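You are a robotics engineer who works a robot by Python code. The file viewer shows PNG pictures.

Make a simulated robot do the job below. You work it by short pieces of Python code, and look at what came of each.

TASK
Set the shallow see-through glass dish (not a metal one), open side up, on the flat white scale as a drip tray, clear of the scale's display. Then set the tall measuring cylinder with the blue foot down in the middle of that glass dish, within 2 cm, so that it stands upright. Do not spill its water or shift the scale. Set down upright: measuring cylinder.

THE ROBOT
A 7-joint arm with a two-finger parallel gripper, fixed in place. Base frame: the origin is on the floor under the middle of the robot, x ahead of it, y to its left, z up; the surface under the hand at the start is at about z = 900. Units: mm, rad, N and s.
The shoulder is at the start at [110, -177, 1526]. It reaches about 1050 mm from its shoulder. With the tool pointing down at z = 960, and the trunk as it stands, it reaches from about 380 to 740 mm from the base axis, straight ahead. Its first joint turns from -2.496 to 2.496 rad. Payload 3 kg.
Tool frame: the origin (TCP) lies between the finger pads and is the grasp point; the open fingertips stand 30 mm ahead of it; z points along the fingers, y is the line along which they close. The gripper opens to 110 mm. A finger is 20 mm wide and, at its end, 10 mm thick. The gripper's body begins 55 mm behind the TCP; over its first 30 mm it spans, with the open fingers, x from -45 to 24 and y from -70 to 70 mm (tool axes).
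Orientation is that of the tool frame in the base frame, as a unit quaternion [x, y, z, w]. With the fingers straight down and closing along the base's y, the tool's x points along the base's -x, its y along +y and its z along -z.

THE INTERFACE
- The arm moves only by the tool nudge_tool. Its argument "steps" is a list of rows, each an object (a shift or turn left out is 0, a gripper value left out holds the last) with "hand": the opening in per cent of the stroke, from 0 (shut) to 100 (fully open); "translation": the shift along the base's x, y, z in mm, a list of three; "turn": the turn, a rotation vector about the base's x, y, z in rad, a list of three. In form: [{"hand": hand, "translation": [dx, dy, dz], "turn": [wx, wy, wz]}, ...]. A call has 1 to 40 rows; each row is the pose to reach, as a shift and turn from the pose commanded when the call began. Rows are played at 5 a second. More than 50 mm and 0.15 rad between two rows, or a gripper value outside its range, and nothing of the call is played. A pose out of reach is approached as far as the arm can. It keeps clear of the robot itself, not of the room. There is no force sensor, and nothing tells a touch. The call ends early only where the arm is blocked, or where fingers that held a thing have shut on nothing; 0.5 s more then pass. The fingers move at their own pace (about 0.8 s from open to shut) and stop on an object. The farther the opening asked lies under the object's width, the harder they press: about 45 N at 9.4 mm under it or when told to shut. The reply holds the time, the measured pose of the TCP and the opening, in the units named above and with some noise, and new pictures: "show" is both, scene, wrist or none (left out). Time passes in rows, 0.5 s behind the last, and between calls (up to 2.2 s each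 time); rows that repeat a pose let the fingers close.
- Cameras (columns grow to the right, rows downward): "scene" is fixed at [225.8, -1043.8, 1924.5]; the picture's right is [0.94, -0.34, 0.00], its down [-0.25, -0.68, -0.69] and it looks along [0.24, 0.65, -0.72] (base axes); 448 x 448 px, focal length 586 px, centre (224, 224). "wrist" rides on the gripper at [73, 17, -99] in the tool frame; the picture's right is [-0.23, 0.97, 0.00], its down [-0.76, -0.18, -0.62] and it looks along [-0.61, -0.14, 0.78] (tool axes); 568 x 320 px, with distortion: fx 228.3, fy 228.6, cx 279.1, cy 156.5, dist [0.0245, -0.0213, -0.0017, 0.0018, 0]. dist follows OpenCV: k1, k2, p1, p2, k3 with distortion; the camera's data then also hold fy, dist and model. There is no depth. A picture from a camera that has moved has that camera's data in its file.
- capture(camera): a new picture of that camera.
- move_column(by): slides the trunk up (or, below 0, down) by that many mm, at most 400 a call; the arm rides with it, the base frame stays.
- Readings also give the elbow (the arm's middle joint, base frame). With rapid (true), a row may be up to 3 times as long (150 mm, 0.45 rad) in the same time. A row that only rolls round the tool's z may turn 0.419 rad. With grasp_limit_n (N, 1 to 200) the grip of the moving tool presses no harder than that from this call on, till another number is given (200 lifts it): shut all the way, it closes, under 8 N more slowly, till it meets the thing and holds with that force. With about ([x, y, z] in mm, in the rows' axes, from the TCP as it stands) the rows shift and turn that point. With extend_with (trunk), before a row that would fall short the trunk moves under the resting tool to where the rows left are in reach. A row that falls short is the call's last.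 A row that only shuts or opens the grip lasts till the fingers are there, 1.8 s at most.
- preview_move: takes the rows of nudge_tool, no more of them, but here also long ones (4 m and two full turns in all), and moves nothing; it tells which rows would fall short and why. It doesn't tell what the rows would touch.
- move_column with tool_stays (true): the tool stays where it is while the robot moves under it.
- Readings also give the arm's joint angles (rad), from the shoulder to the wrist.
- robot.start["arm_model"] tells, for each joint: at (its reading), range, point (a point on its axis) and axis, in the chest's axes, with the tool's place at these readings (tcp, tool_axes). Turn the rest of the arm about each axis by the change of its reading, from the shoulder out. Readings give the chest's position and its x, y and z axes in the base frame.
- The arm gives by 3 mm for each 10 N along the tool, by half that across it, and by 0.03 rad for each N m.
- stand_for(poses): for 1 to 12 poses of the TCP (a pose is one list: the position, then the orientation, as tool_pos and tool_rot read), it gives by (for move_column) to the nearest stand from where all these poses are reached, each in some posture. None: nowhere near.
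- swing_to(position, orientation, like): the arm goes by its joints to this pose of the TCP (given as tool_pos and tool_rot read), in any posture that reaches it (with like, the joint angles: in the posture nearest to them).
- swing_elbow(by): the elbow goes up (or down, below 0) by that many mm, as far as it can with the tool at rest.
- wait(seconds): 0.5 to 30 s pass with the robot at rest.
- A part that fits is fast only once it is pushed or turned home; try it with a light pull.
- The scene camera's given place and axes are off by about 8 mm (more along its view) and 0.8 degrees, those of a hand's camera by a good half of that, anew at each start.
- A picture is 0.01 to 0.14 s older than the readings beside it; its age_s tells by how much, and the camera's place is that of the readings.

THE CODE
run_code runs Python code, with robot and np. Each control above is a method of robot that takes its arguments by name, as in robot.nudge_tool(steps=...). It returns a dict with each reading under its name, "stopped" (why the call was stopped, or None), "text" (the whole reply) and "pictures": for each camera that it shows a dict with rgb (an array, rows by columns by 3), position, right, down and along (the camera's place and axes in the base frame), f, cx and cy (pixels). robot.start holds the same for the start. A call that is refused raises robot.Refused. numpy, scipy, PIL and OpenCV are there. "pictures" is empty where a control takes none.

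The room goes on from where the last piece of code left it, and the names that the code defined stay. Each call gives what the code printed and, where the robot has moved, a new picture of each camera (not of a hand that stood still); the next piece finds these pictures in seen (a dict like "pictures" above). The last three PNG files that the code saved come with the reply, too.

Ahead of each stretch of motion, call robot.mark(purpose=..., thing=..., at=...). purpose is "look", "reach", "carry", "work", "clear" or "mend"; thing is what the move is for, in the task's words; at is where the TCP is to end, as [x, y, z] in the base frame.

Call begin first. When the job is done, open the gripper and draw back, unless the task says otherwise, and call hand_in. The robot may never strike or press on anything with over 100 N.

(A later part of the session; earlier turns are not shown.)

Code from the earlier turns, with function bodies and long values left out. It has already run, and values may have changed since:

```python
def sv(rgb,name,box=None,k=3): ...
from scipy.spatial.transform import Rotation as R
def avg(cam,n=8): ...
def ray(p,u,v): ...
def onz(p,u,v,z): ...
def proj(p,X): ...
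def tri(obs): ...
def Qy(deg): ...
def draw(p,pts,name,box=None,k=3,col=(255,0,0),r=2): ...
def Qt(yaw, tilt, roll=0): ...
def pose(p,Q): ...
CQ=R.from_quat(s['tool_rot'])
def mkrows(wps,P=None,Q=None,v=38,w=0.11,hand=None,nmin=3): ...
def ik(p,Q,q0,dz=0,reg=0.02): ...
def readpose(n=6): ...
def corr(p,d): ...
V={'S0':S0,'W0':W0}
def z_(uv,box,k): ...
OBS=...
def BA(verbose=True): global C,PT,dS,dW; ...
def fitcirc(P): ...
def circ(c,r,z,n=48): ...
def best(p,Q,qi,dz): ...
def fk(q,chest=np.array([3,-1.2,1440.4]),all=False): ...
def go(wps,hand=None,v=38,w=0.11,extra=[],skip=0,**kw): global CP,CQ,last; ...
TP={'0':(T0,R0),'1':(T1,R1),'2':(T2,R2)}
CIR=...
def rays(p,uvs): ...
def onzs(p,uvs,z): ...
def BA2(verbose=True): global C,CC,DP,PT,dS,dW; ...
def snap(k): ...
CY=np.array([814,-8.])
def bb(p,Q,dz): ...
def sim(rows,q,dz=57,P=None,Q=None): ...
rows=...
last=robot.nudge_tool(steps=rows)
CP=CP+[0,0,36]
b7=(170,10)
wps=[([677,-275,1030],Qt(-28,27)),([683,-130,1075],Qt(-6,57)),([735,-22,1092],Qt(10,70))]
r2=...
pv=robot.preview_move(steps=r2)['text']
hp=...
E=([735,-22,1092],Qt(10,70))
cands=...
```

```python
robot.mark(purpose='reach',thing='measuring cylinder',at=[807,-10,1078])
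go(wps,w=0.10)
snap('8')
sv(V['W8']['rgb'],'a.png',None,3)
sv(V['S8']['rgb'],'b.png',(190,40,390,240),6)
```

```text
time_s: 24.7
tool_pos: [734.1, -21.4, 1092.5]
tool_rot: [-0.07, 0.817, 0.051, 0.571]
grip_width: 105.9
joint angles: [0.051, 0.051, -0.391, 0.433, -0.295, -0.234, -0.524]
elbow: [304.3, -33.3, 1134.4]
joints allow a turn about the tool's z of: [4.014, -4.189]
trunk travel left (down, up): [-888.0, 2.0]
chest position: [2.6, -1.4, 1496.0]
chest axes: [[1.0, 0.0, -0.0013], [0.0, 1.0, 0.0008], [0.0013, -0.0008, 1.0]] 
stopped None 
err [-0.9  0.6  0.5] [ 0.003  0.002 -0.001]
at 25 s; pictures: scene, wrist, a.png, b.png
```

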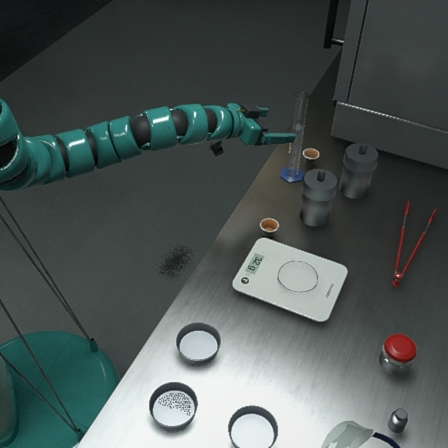

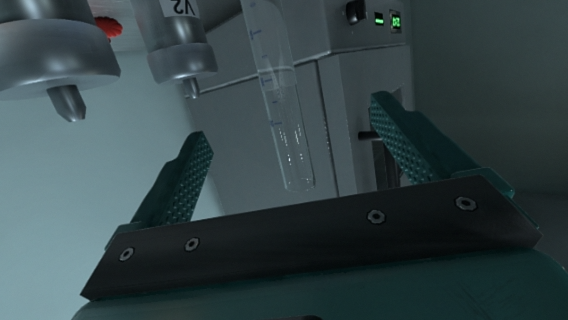

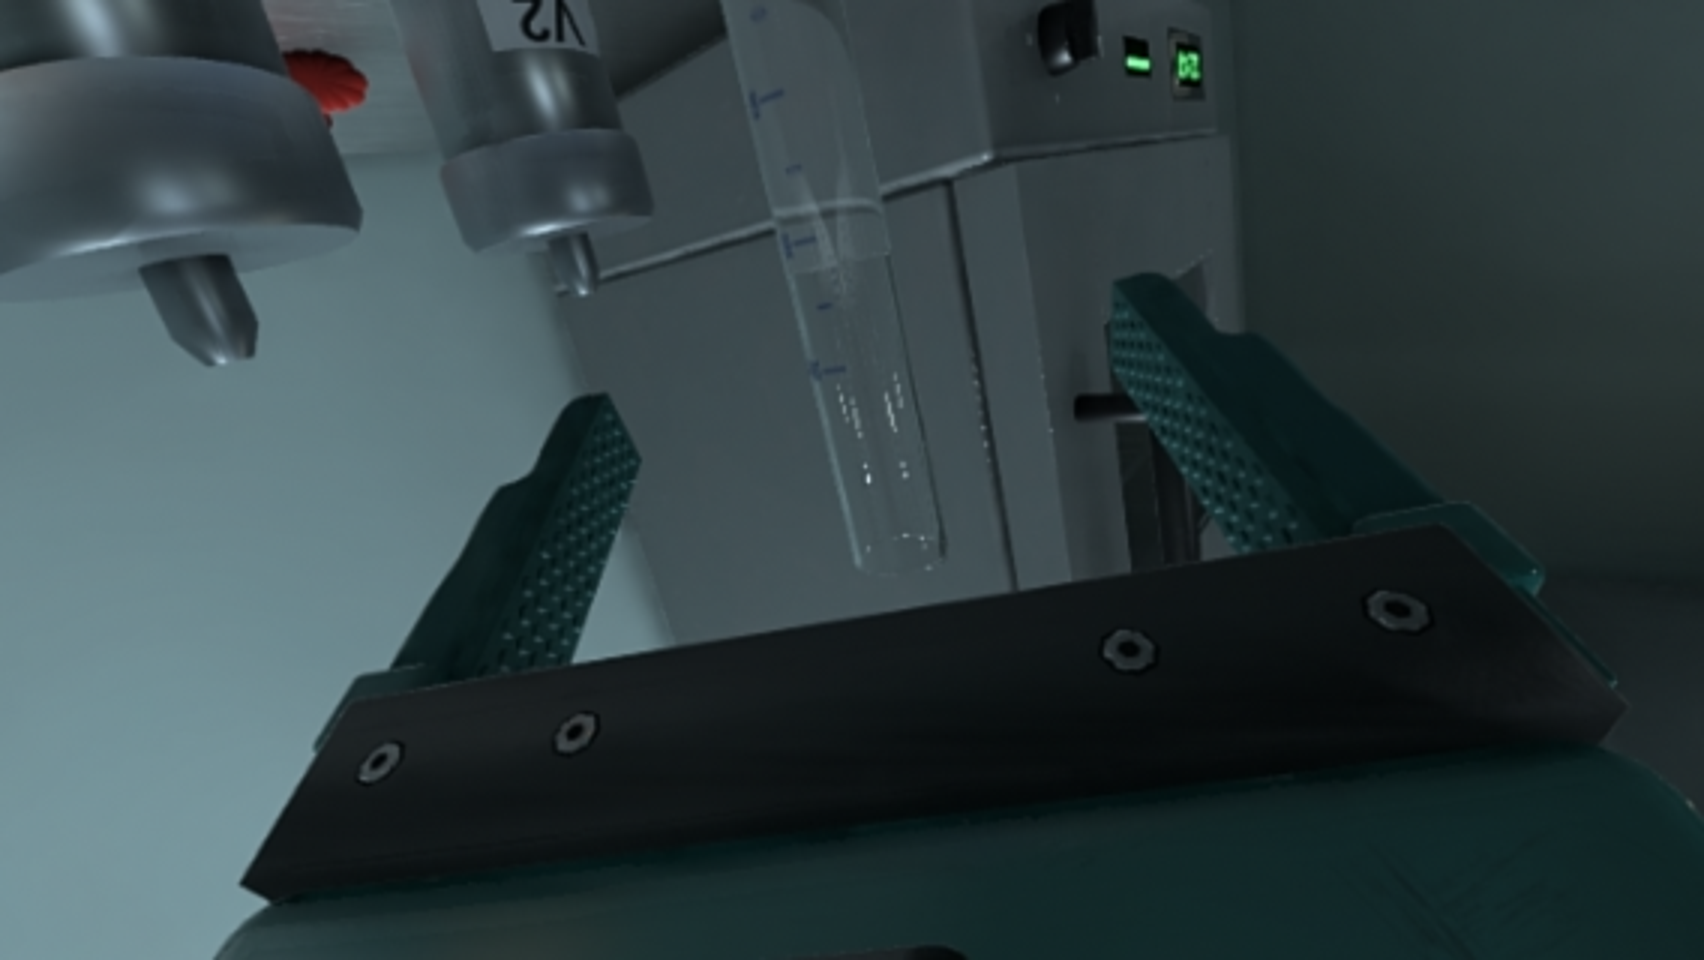

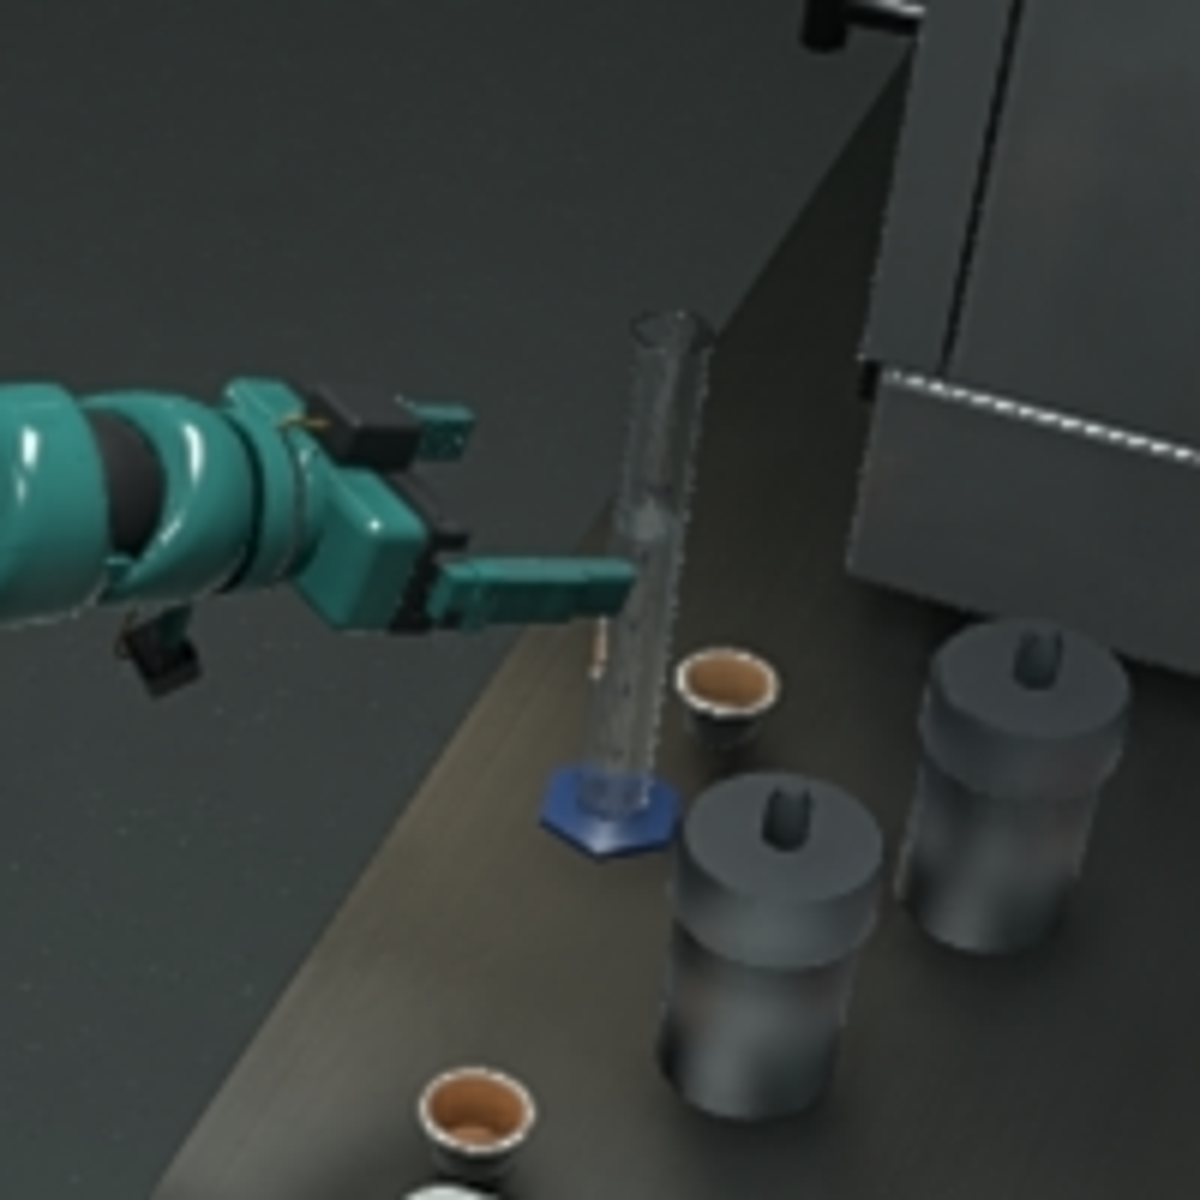

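```python
def az(p,u,v):
    d=ray(p,u,v);return np.arctan2(d[1],d[0])
p=C['W8']
for L,Rr in [((722,10),(845,5)),((775,215),(881,200)),((815,400),(915,390)),((853,550),(944,540))]:
    a,b=az(p,L[0]/3,L[1]/3),az(p,Rr[0]/3,Rr[1]/3);m=(a+b)/2
    D=(813.8-p['position'][0])/np.cos(m);print(p['position'][1]+D*np.sin(m),D*np.sin(abs(a-b)/2))
print(p['position'],V['W8']['position']-TP['8'][1].apply([73.4,16.8,-98.7]))
q=dict(p);q['rgb']=np.clip(p['rgb']*2,0,255)
draw(q,np.r_[circ((813.8,-8.5),15,1147,24),circ((813.8,-8.5),15,1056,24)],'a.png',(200,0,380,210),5)
draw(C['S8'],circ(CC['dishS'][:2],43.5,CC['dishS'][3],24),'b.png',(220,210,360,340),8)
```

```text
-8.001258006003049 15.365999740726757
-7.566521227882518 14.651221358615217
-8.494516096999593 14.844250221428483
-8.234922090026217 14.477383264487031
[ 612.319  -28.995 1056.203] [ 732.055  -20.433 1091.786]
at 25 s; pictures: a.png, b.png
```

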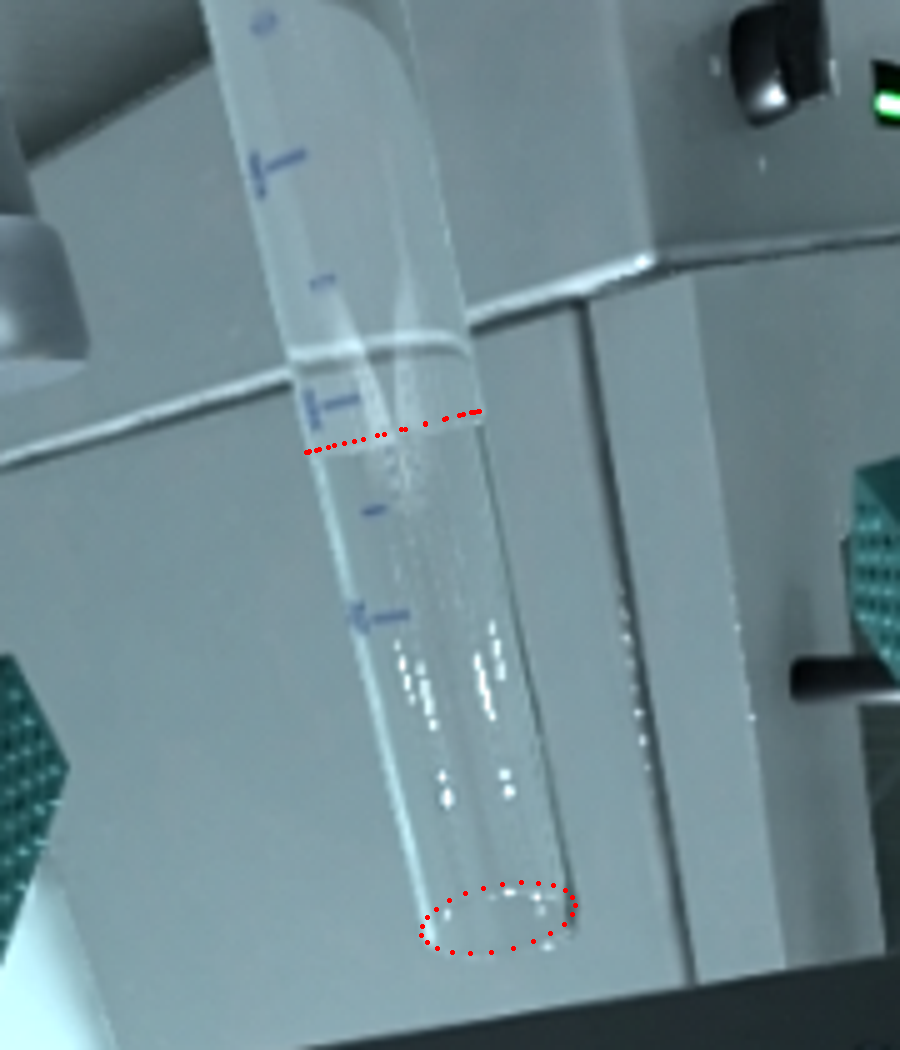

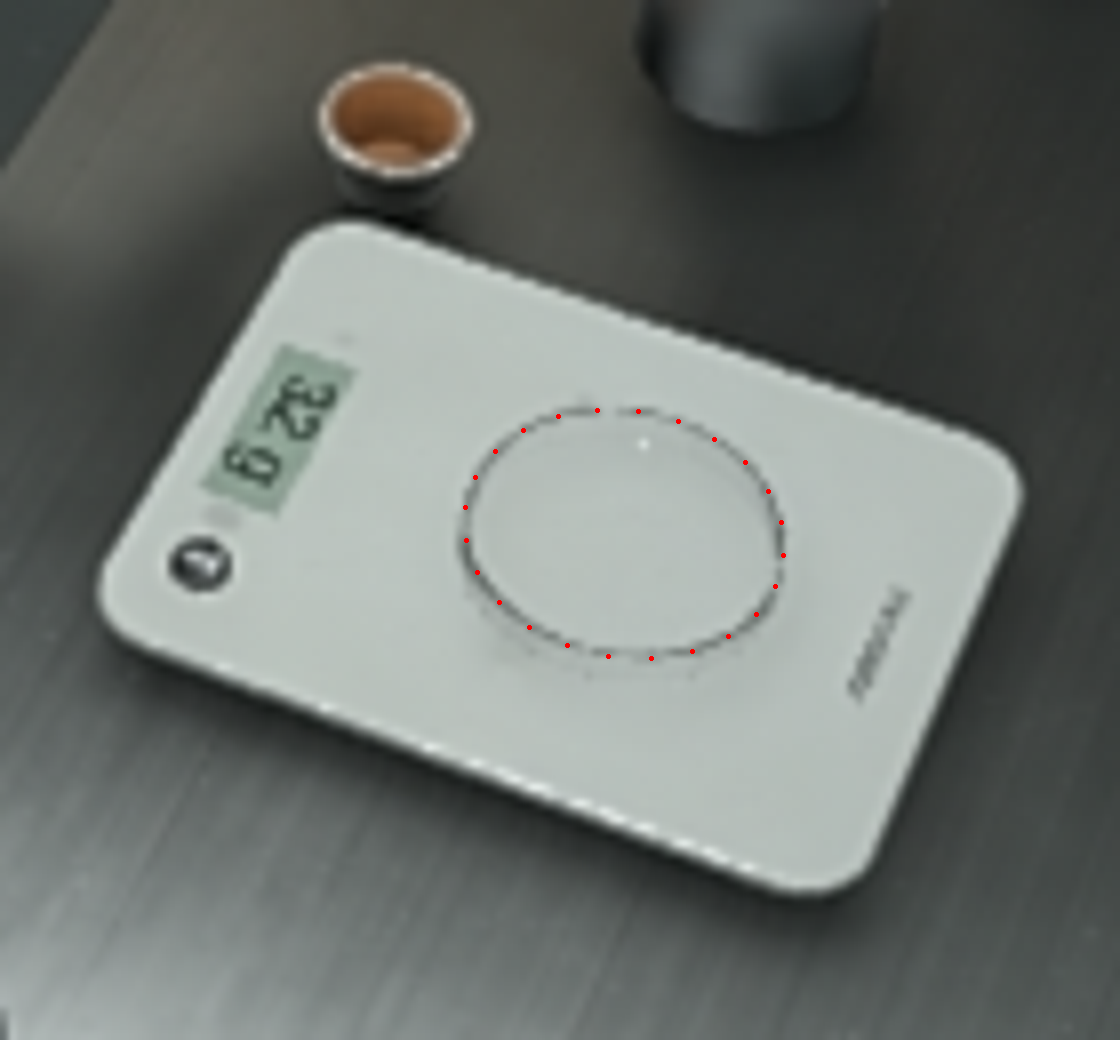

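```python
GP=[810.4,-9.8,1068]
r2=mkrows([(GP,Qt(10,70)),([808,-11,1105],Qt(10,70)),([700,-130,1130],Qt(0,70)),([667,-348,1125],Qt(-17,70)),([667,-348,1090],Qt(-17,70)),([605,-329,1112],Qt(-17,70))])
print(robot.preview_move(steps=r2)['text'])
go([(GP,Qt(10,70))],v=20,hand=lambda u:97-47*u)
snap('9')
q=dict(C['W9']);q['rgb']=np.clip(q['rgb']*1.7,0,255)
draw(q,np.r_[circ((813.8,-8.1),14.7,1147,24),circ((813.8,-8.1),14.7,1056,24)],'a.png',(150,0,420,230),5)
sv(V['S9']['rgb'],'b.png',(220,60,360,200),8)
```

```text
every row is in reach
time_s: 26.7
tool_pos: [808.9, -7.6, 1069.1]
tool_rot: [-0.071, 0.815, 0.05, 0.573]
grip_width: 74.2
joint angles: [0.23, 0.127, -0.382, 0.295, -0.4, -0.154, -0.319]
elbow: [371.5, -55.2, 1142.5]
joints allow a turn about the tool's z of: [3.491, -4.014]
trunk travel left (down, up): [-888.0, 2.0]
chest position: [2.7, -1.3, 1495.6]
chest axes: [[1.0, 0.0, -0.0017], [0.0, 1.0, 0.001], [0.0017, -0.001, 1.0]] 
stopped None 
err [-1.5  2.2  1.1] [ 0.001 -0.004 -0.001]
at 27 s; pictures: scene, wrist, a.png, b.png
```

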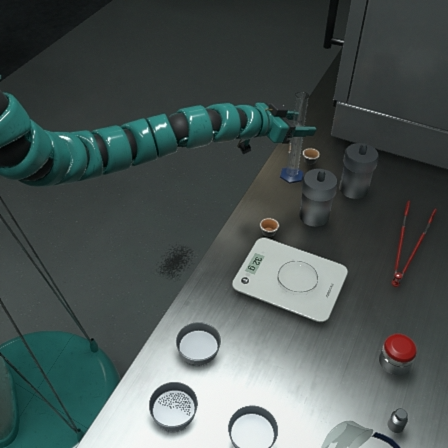

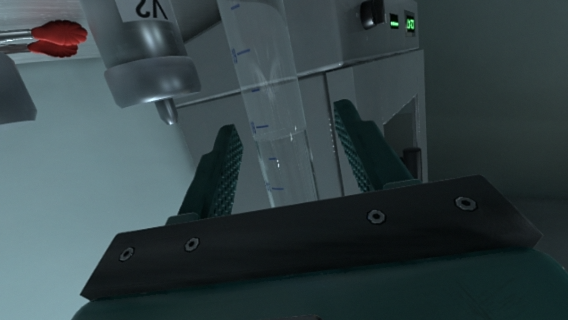

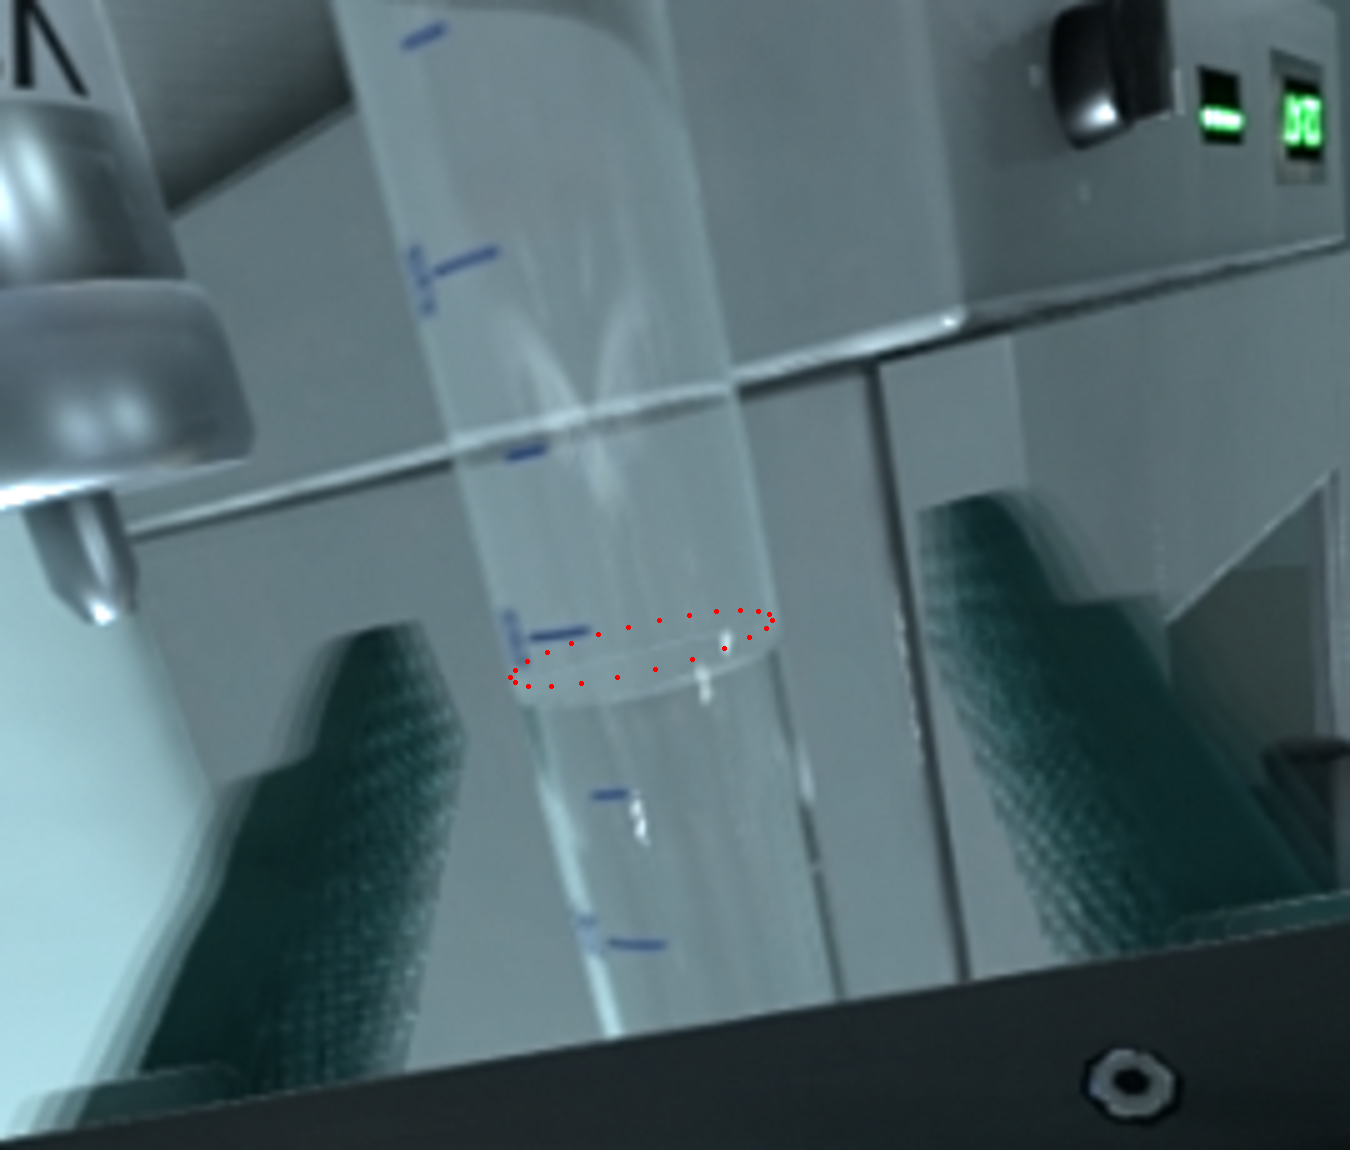

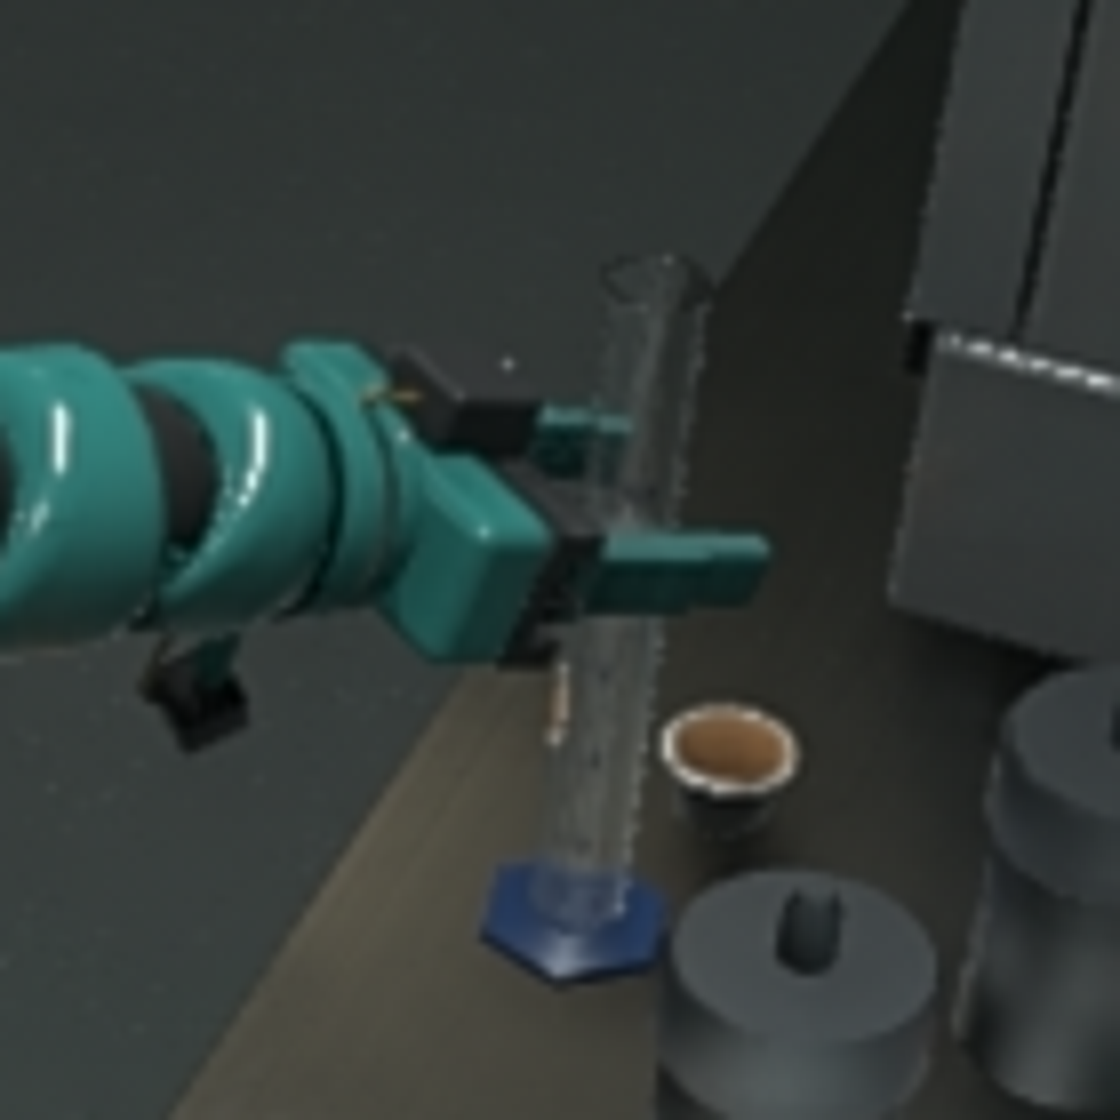

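```python
last=robot.nudge_tool(steps=[{'hand':0}],grasp_limit_n=28);print(last['text'],last['stopped'])
snap('10')
q=dict(C['W10']);q['rgb']=np.clip(q['rgb']*1.7,0,255)
draw(q,np.r_[circ((813.8,-8.1),14.7,1000,24),circ((813.8,-8.1),14.7,1057,24)],'a.png',(150,0,420,230),5)
sv(V['S10']['rgb'],'b.png',(220,60,360,200),8)
print(V['W10']['position']-TP['10'][1].apply([73.4,16.8,-98.7]))
```

```text
time_s: 29.1
tool_pos: [808.6, -7.3, 1069.3]
tool_rot: [-0.07, 0.815, 0.052, 0.572]
grip_width: 29.3
joint angles: [0.23, 0.127, -0.382, 0.297, -0.4, -0.154, -0.318]
elbow: [371.5, -55.2, 1142.5]
joints allow a turn about the tool's z of: [3.491, -4.014]
trunk travel left (down, up): [-888.0, 2.0]
chest position: [2.7, -1.2, 1495.6]
chest axes: [[1.0, 0.0, -0.0017], [0.0, 1.0, 0.0009], [0.0017, -0.0009, 1.0]] None
[ 808.917   -6.046 1069.143]
at 29 s; pictures: scene, wrist, a.png, b.png
```

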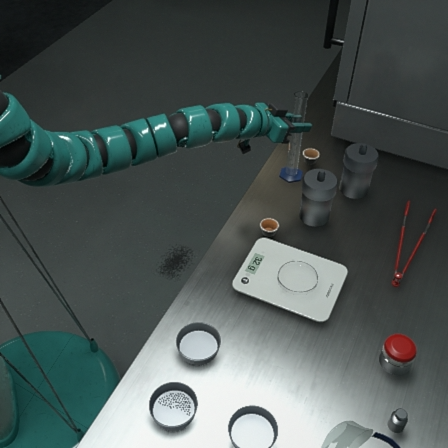

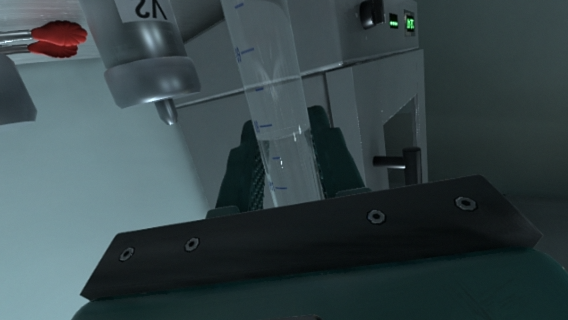

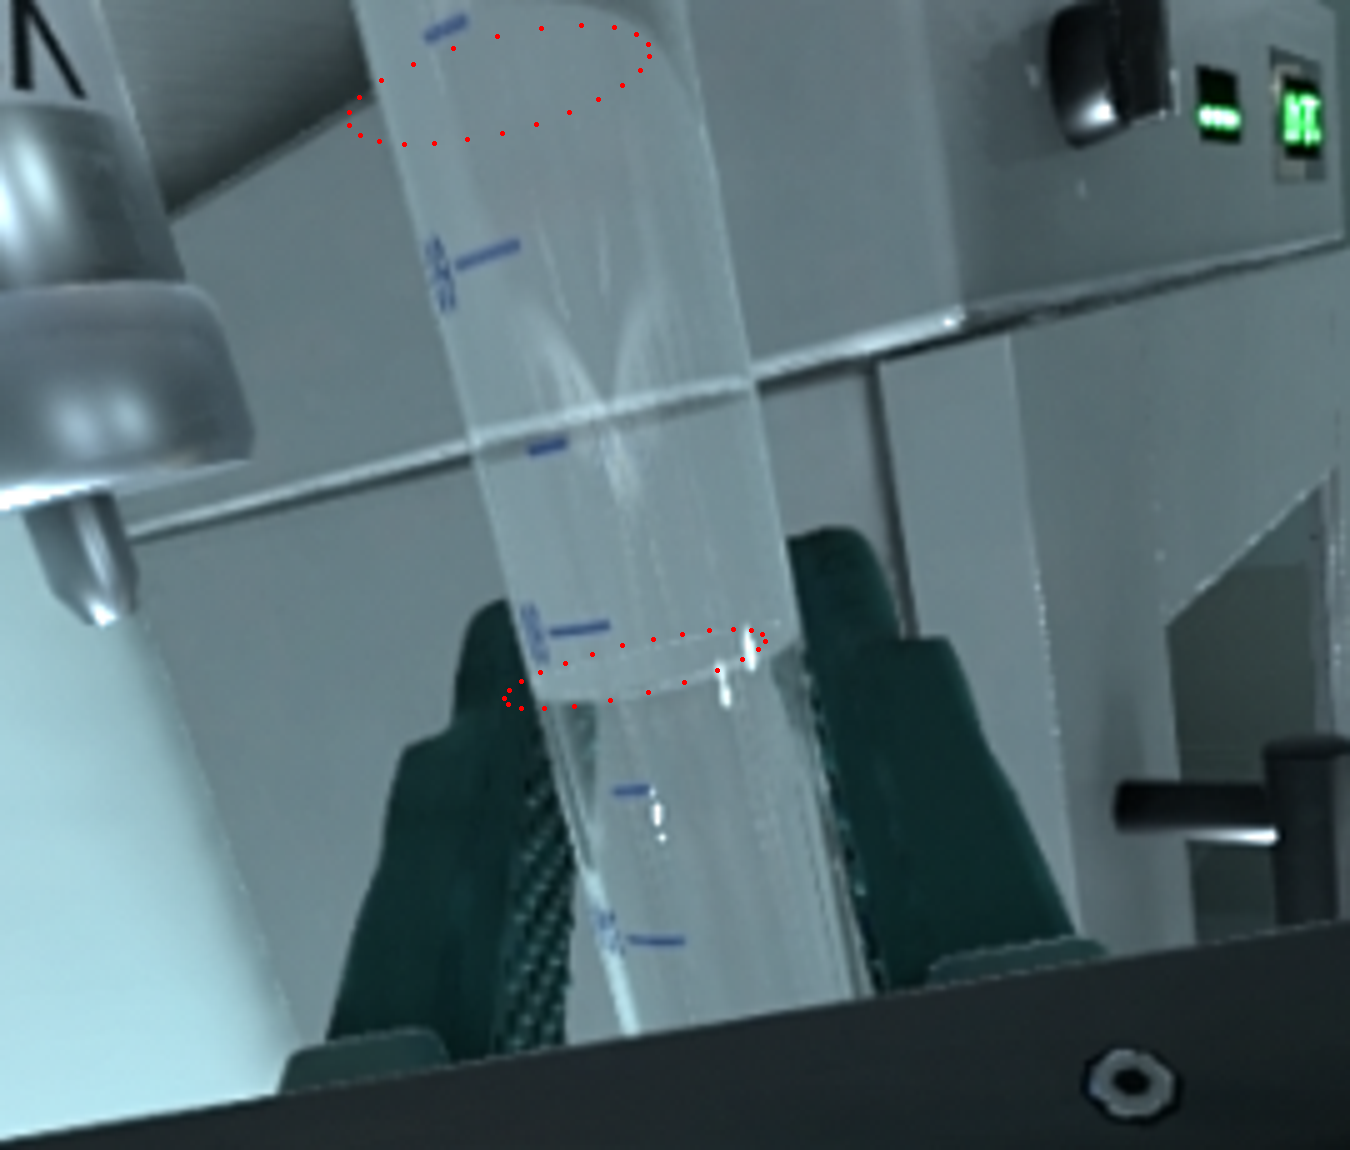

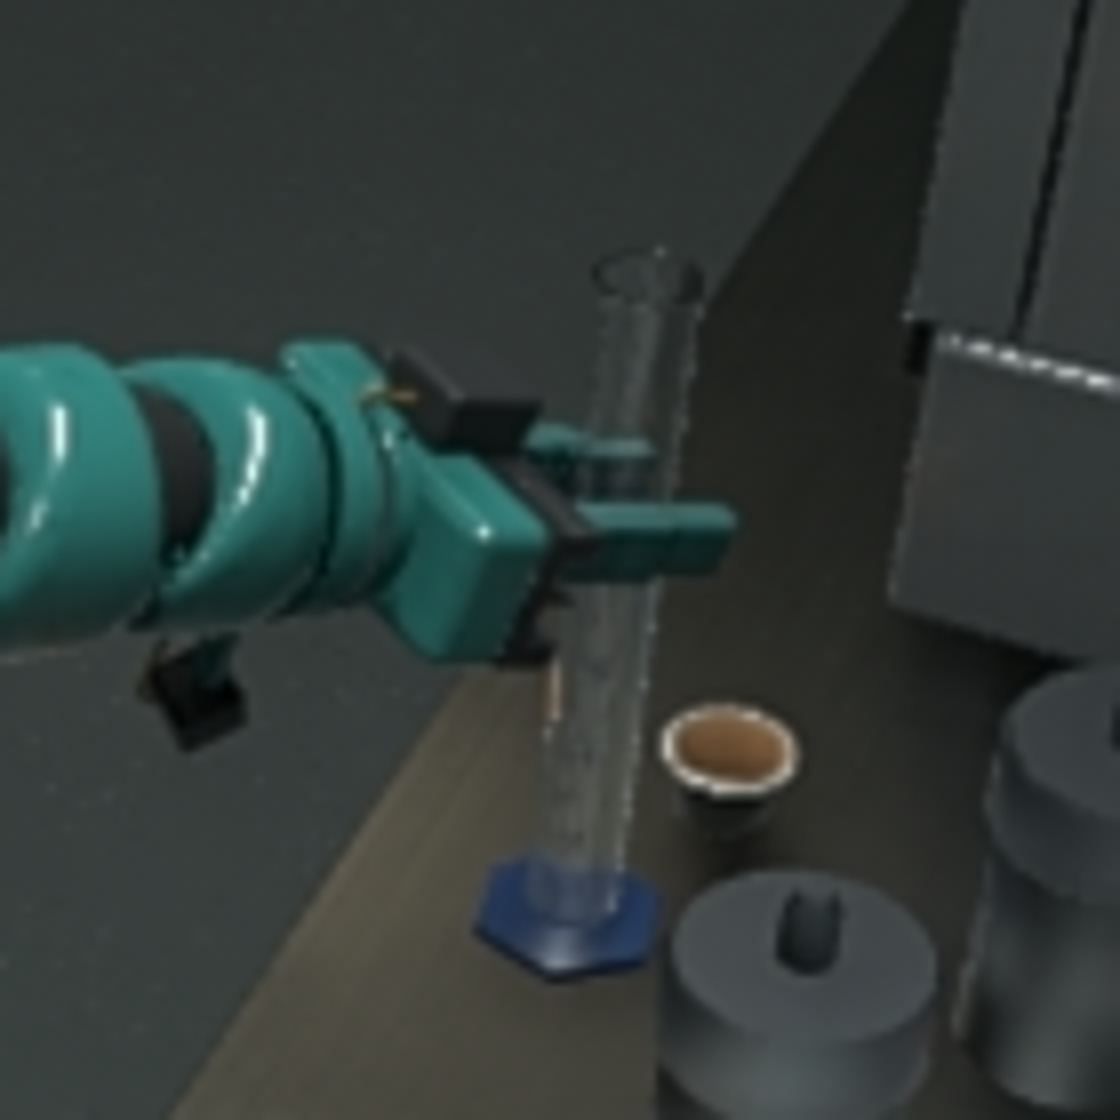

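```python
wps=[([808,-11,1092],Qt(10,70)),([765,-45,1125],Qt(7,70)),([700,-135,1132],Qt(-2,70)),([673,-270,1132],Qt(-12,70)),([668,-341,1123],Qt(-17,70)),([668,-349.6,1106],Qt(-17,70))]
rows=mkrows(wps,v=27)
print(len(rows),min(np.linalg.norm((CP+r['translation'])[:2]+[5,0]-[802,-166.5]) for r in rows)-42-33)
robot.mark(purpose='carry',thing='measuring cylinder',at=[666.5,-348.4,1090])
go(wps,v=27)
snap('11')
q=dict(C['W11']);q['rgb']=np.clip(q['rgb']*1.3,0,255)
draw(q,np.r_[circ(CC['dishS'][:2],14.7,1038,24),circ(CC['dishS'][:2],14.7,1095,24)],'a.png',(150,0,420,230),5)
draw(C['S11'],circ(CC['dishS'][:2],32.4,902+last['tool_pos'][2]-1069.2,24),'b.png',(230,220,350,330),10)
print(V['W11']['position']-TP['11'][1].apply([73.4,16.8,-98.7]))
```

```text
19 26.994680770031692
time_s: 33.2
tool_pos: [666.1, -347.4, 1108.3]
tool_rot: [0.123, 0.81, -0.084, 0.568]
grip_width: 29.3
joint angles: [0.449, 0.003, -0.312, 0.527, -0.112, -0.305, -0.562]
elbow: [301.4, -147.6, 1116.1]
joints allow a turn about the tool's z of: [4.189, -4.189]
trunk travel left (down, up): [-888.0, 2.0]
chest position: [2.5, -2.6, 1495.0]
chest axes: [[1.0, 0.0, -0.0013], [0.0, 1.0, 0.0015], [0.0013, -0.0015, 1.0]] 
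stopped None 
err [-1.9  2.2  2.3] [ 0.003 -0.002 -0.002]
[ 664.716 -347.467 1106.752]
at 33 s; pictures: scene, wrist, a.png, b.png
```

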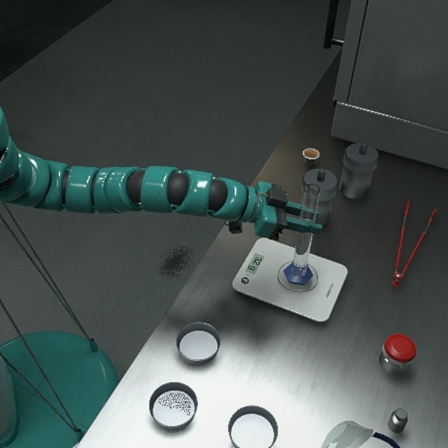

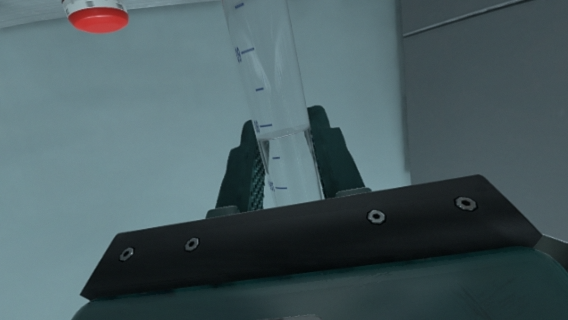

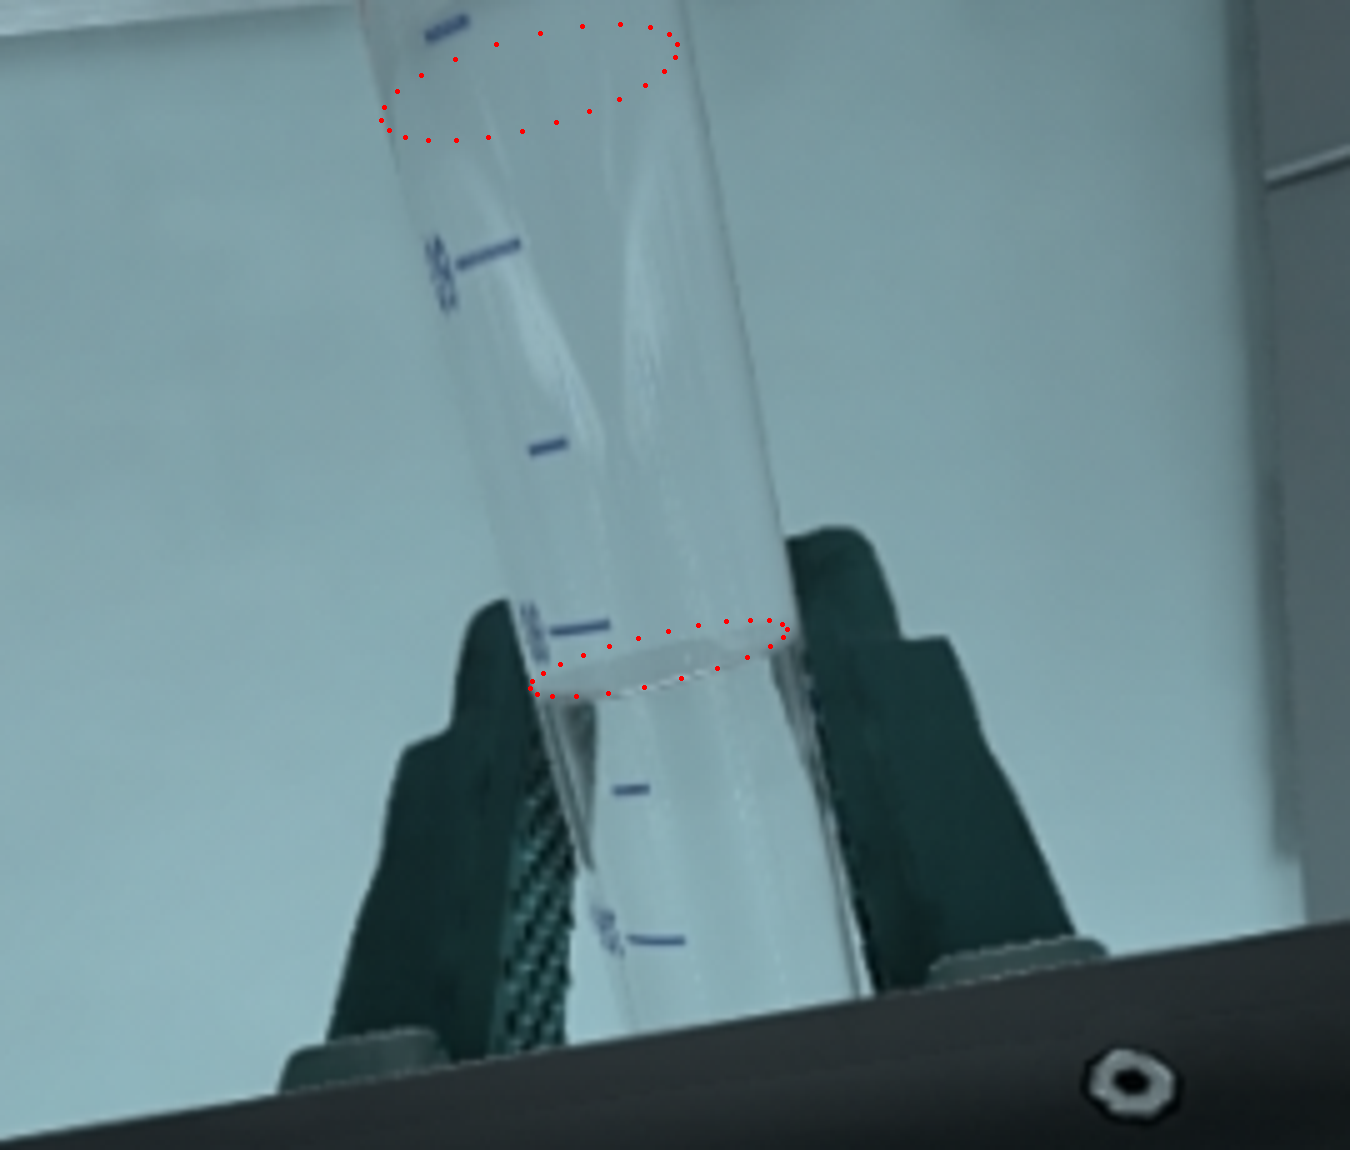

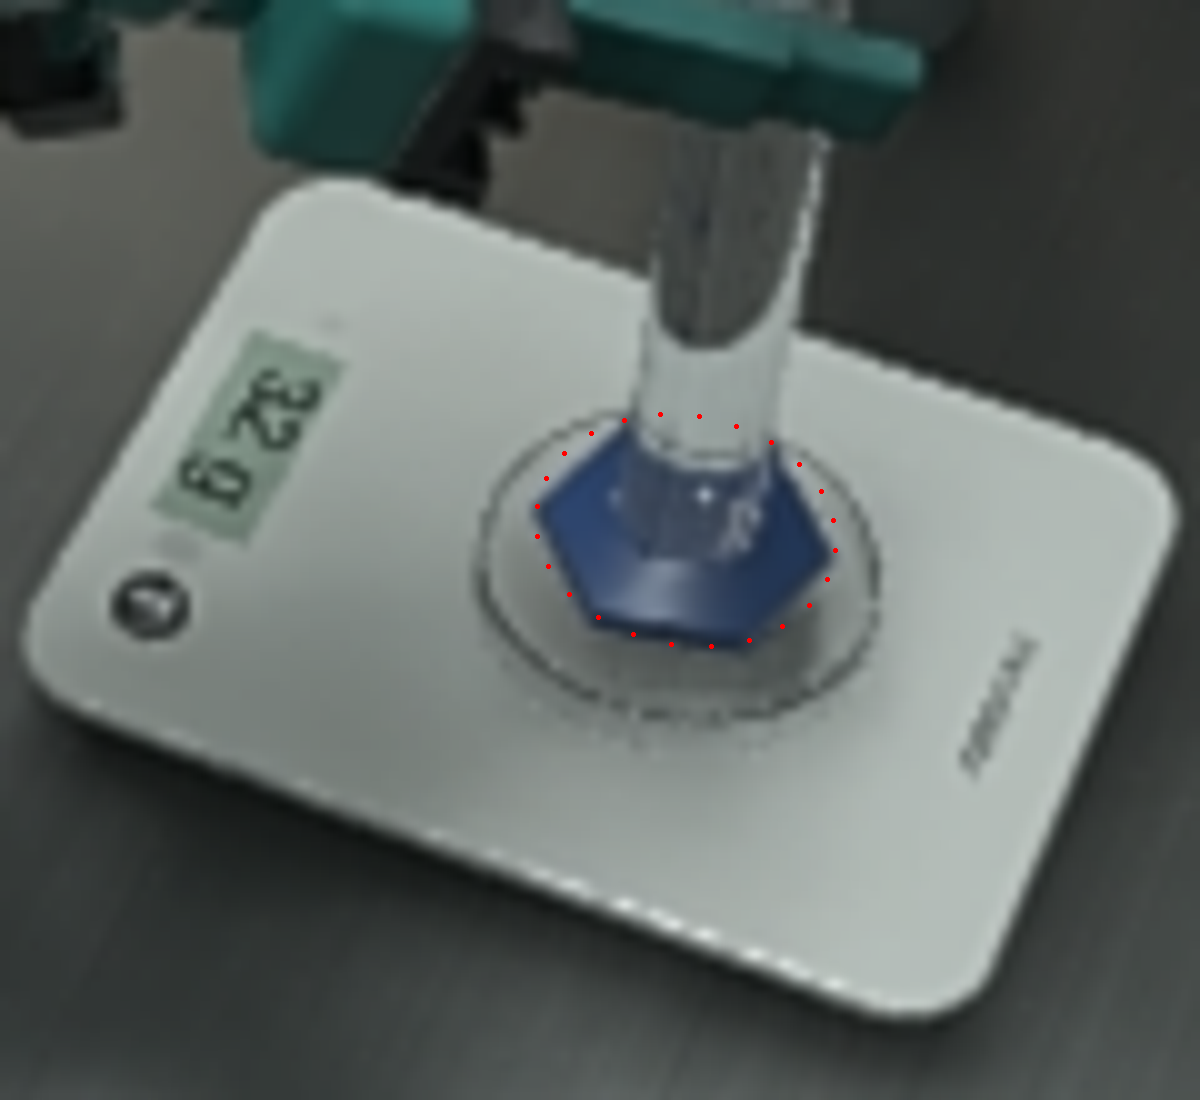

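```python
go([([668.8,-350.3,1088.3],Qt(-17,70))],v=6)
snap('12')
sv(np.clip(V['W12']['rgb']*1.3,0,255),'a.png',(150,0,420,230),5)
sv(robot.capture(camera='scene')['pictures']['scene']['rgb'],'b.png',(230,220,350,330),10)
print(V['W12']['position']-TP['12'][1].apply([73.4,16.8,-98.7]))
```

```text
time_s: 34.4
tool_pos: [666.0, -347.6, 1091.6]
tool_rot: [0.123, 0.809, -0.082, 0.569]
grip_width: 29.3
joint angles: [0.471, 0.0, -0.298, 0.513, -0.073, -0.29, -0.564]
elbow: [292.1, -150.3, 1109.0]
joints allow a turn about the tool's z of: [4.189, -4.189]
trunk travel left (down, up): [-888.0, 2.0]
chest position: [1.3, -2.4, 1496.5]
chest axes: [[1.0, 0.0001, -0.0008], [-0.0001, 1.0, 0.0012], [0.0008, -0.0012, 1.0]] 
stopped None 
err [-2.8  2.7  3.3] [ 0.006 -0.005  0.   ]
[ 666.113 -348.931 1092.158]
at 34 s; pictures: scene, wrist, a.png, b.png
```

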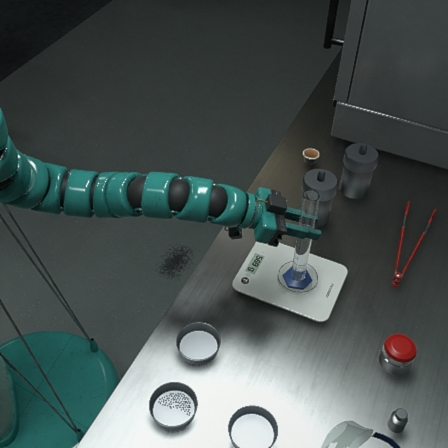

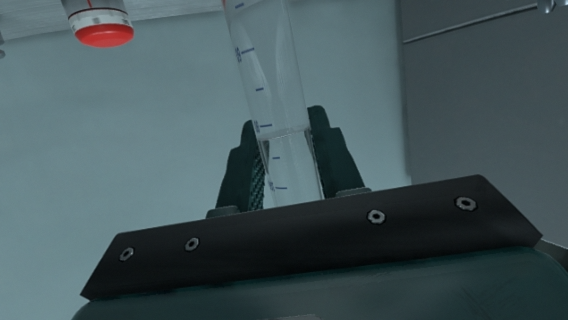

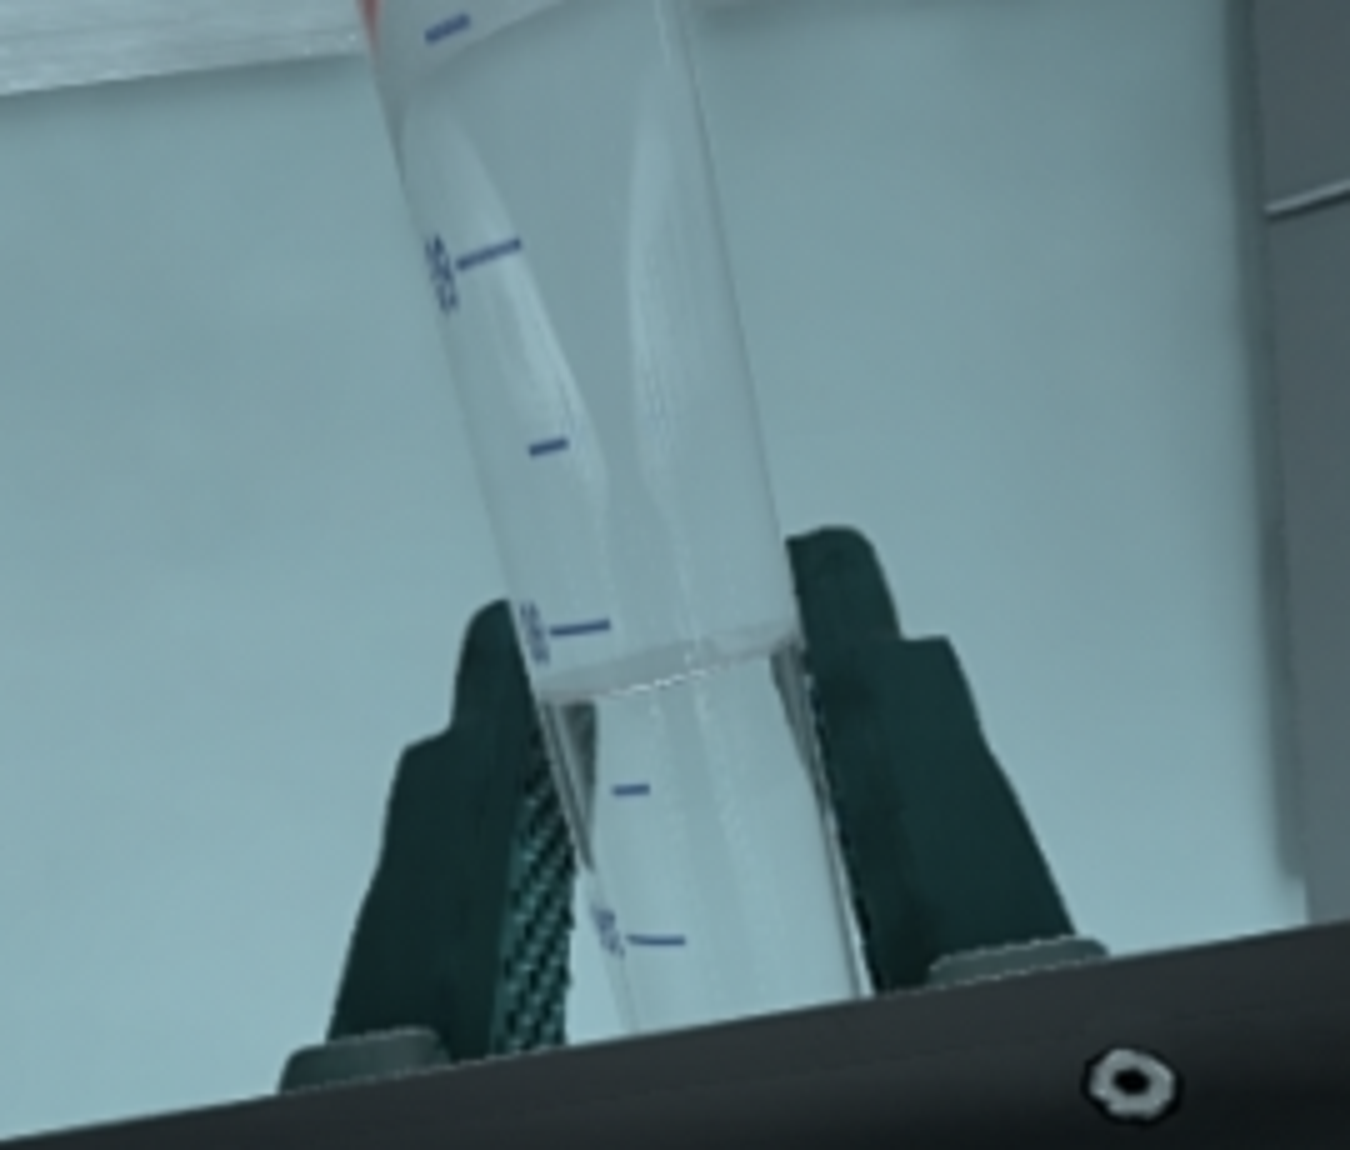

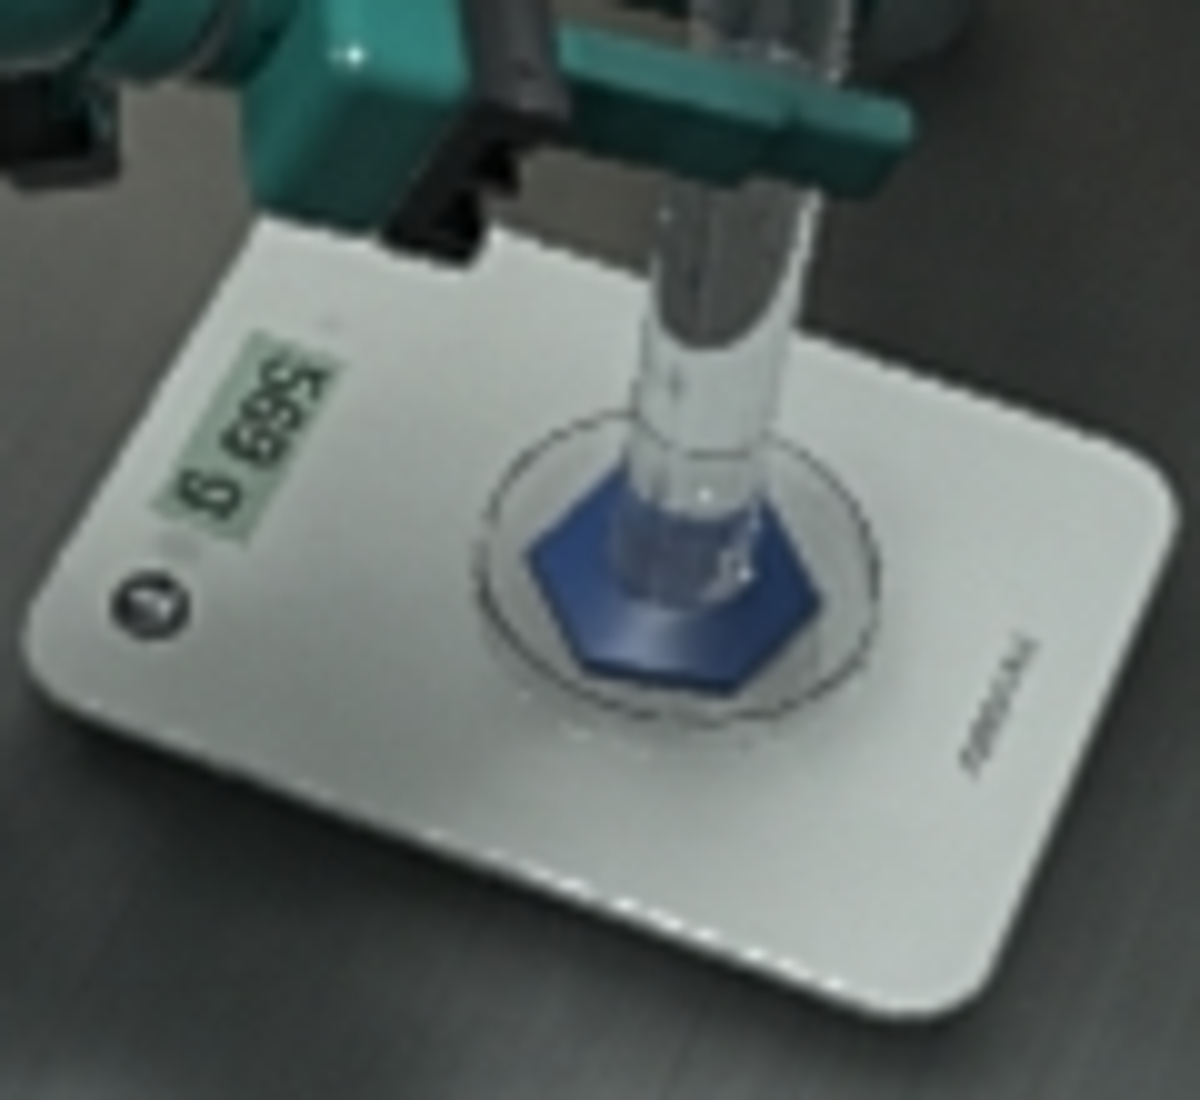

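```python
u=np.array([np.cos(np.radians(-17)),np.sin(np.radians(-17)),0])
for back,up in [(80,15),(100,10),(110,0),(120,0)]:
    wp=[(CP-back*u+[0,0,up],Qt(-17,70))]
    rows=[{'hand':80}]+mkrows(wp,v=25)
    print(back,up,robot.preview_move(steps=rows)['text'][:120],sim(mkrows(wp,v=25),np.array(last['joint angles']))[-1].round(2))
```

```text
80 15 every row is in reach [ 592.3  -326.91 1103.3     0.35   -0.07   -0.3     0.6    -0.05   -0.32   -0.59    0.  ]
100 10 every row is in reach [ 573.17 -321.06 1098.3     0.33   -0.09   -0.3     0.61   -0.03   -0.32   -0.59    0.  ]
110 0 every row is in reach [ 563.61 -318.14 1088.3     0.33   -0.1    -0.29    0.61    0.     -0.31   -0.59    0.  ]
120 0 every row is in reach [ 554.04 -315.22 1088.3     0.32   -0.11   -0.29    0.61    0.01   -0.3    -0.59    0.  ]
at 34 s; pictures: scene, wrist
```

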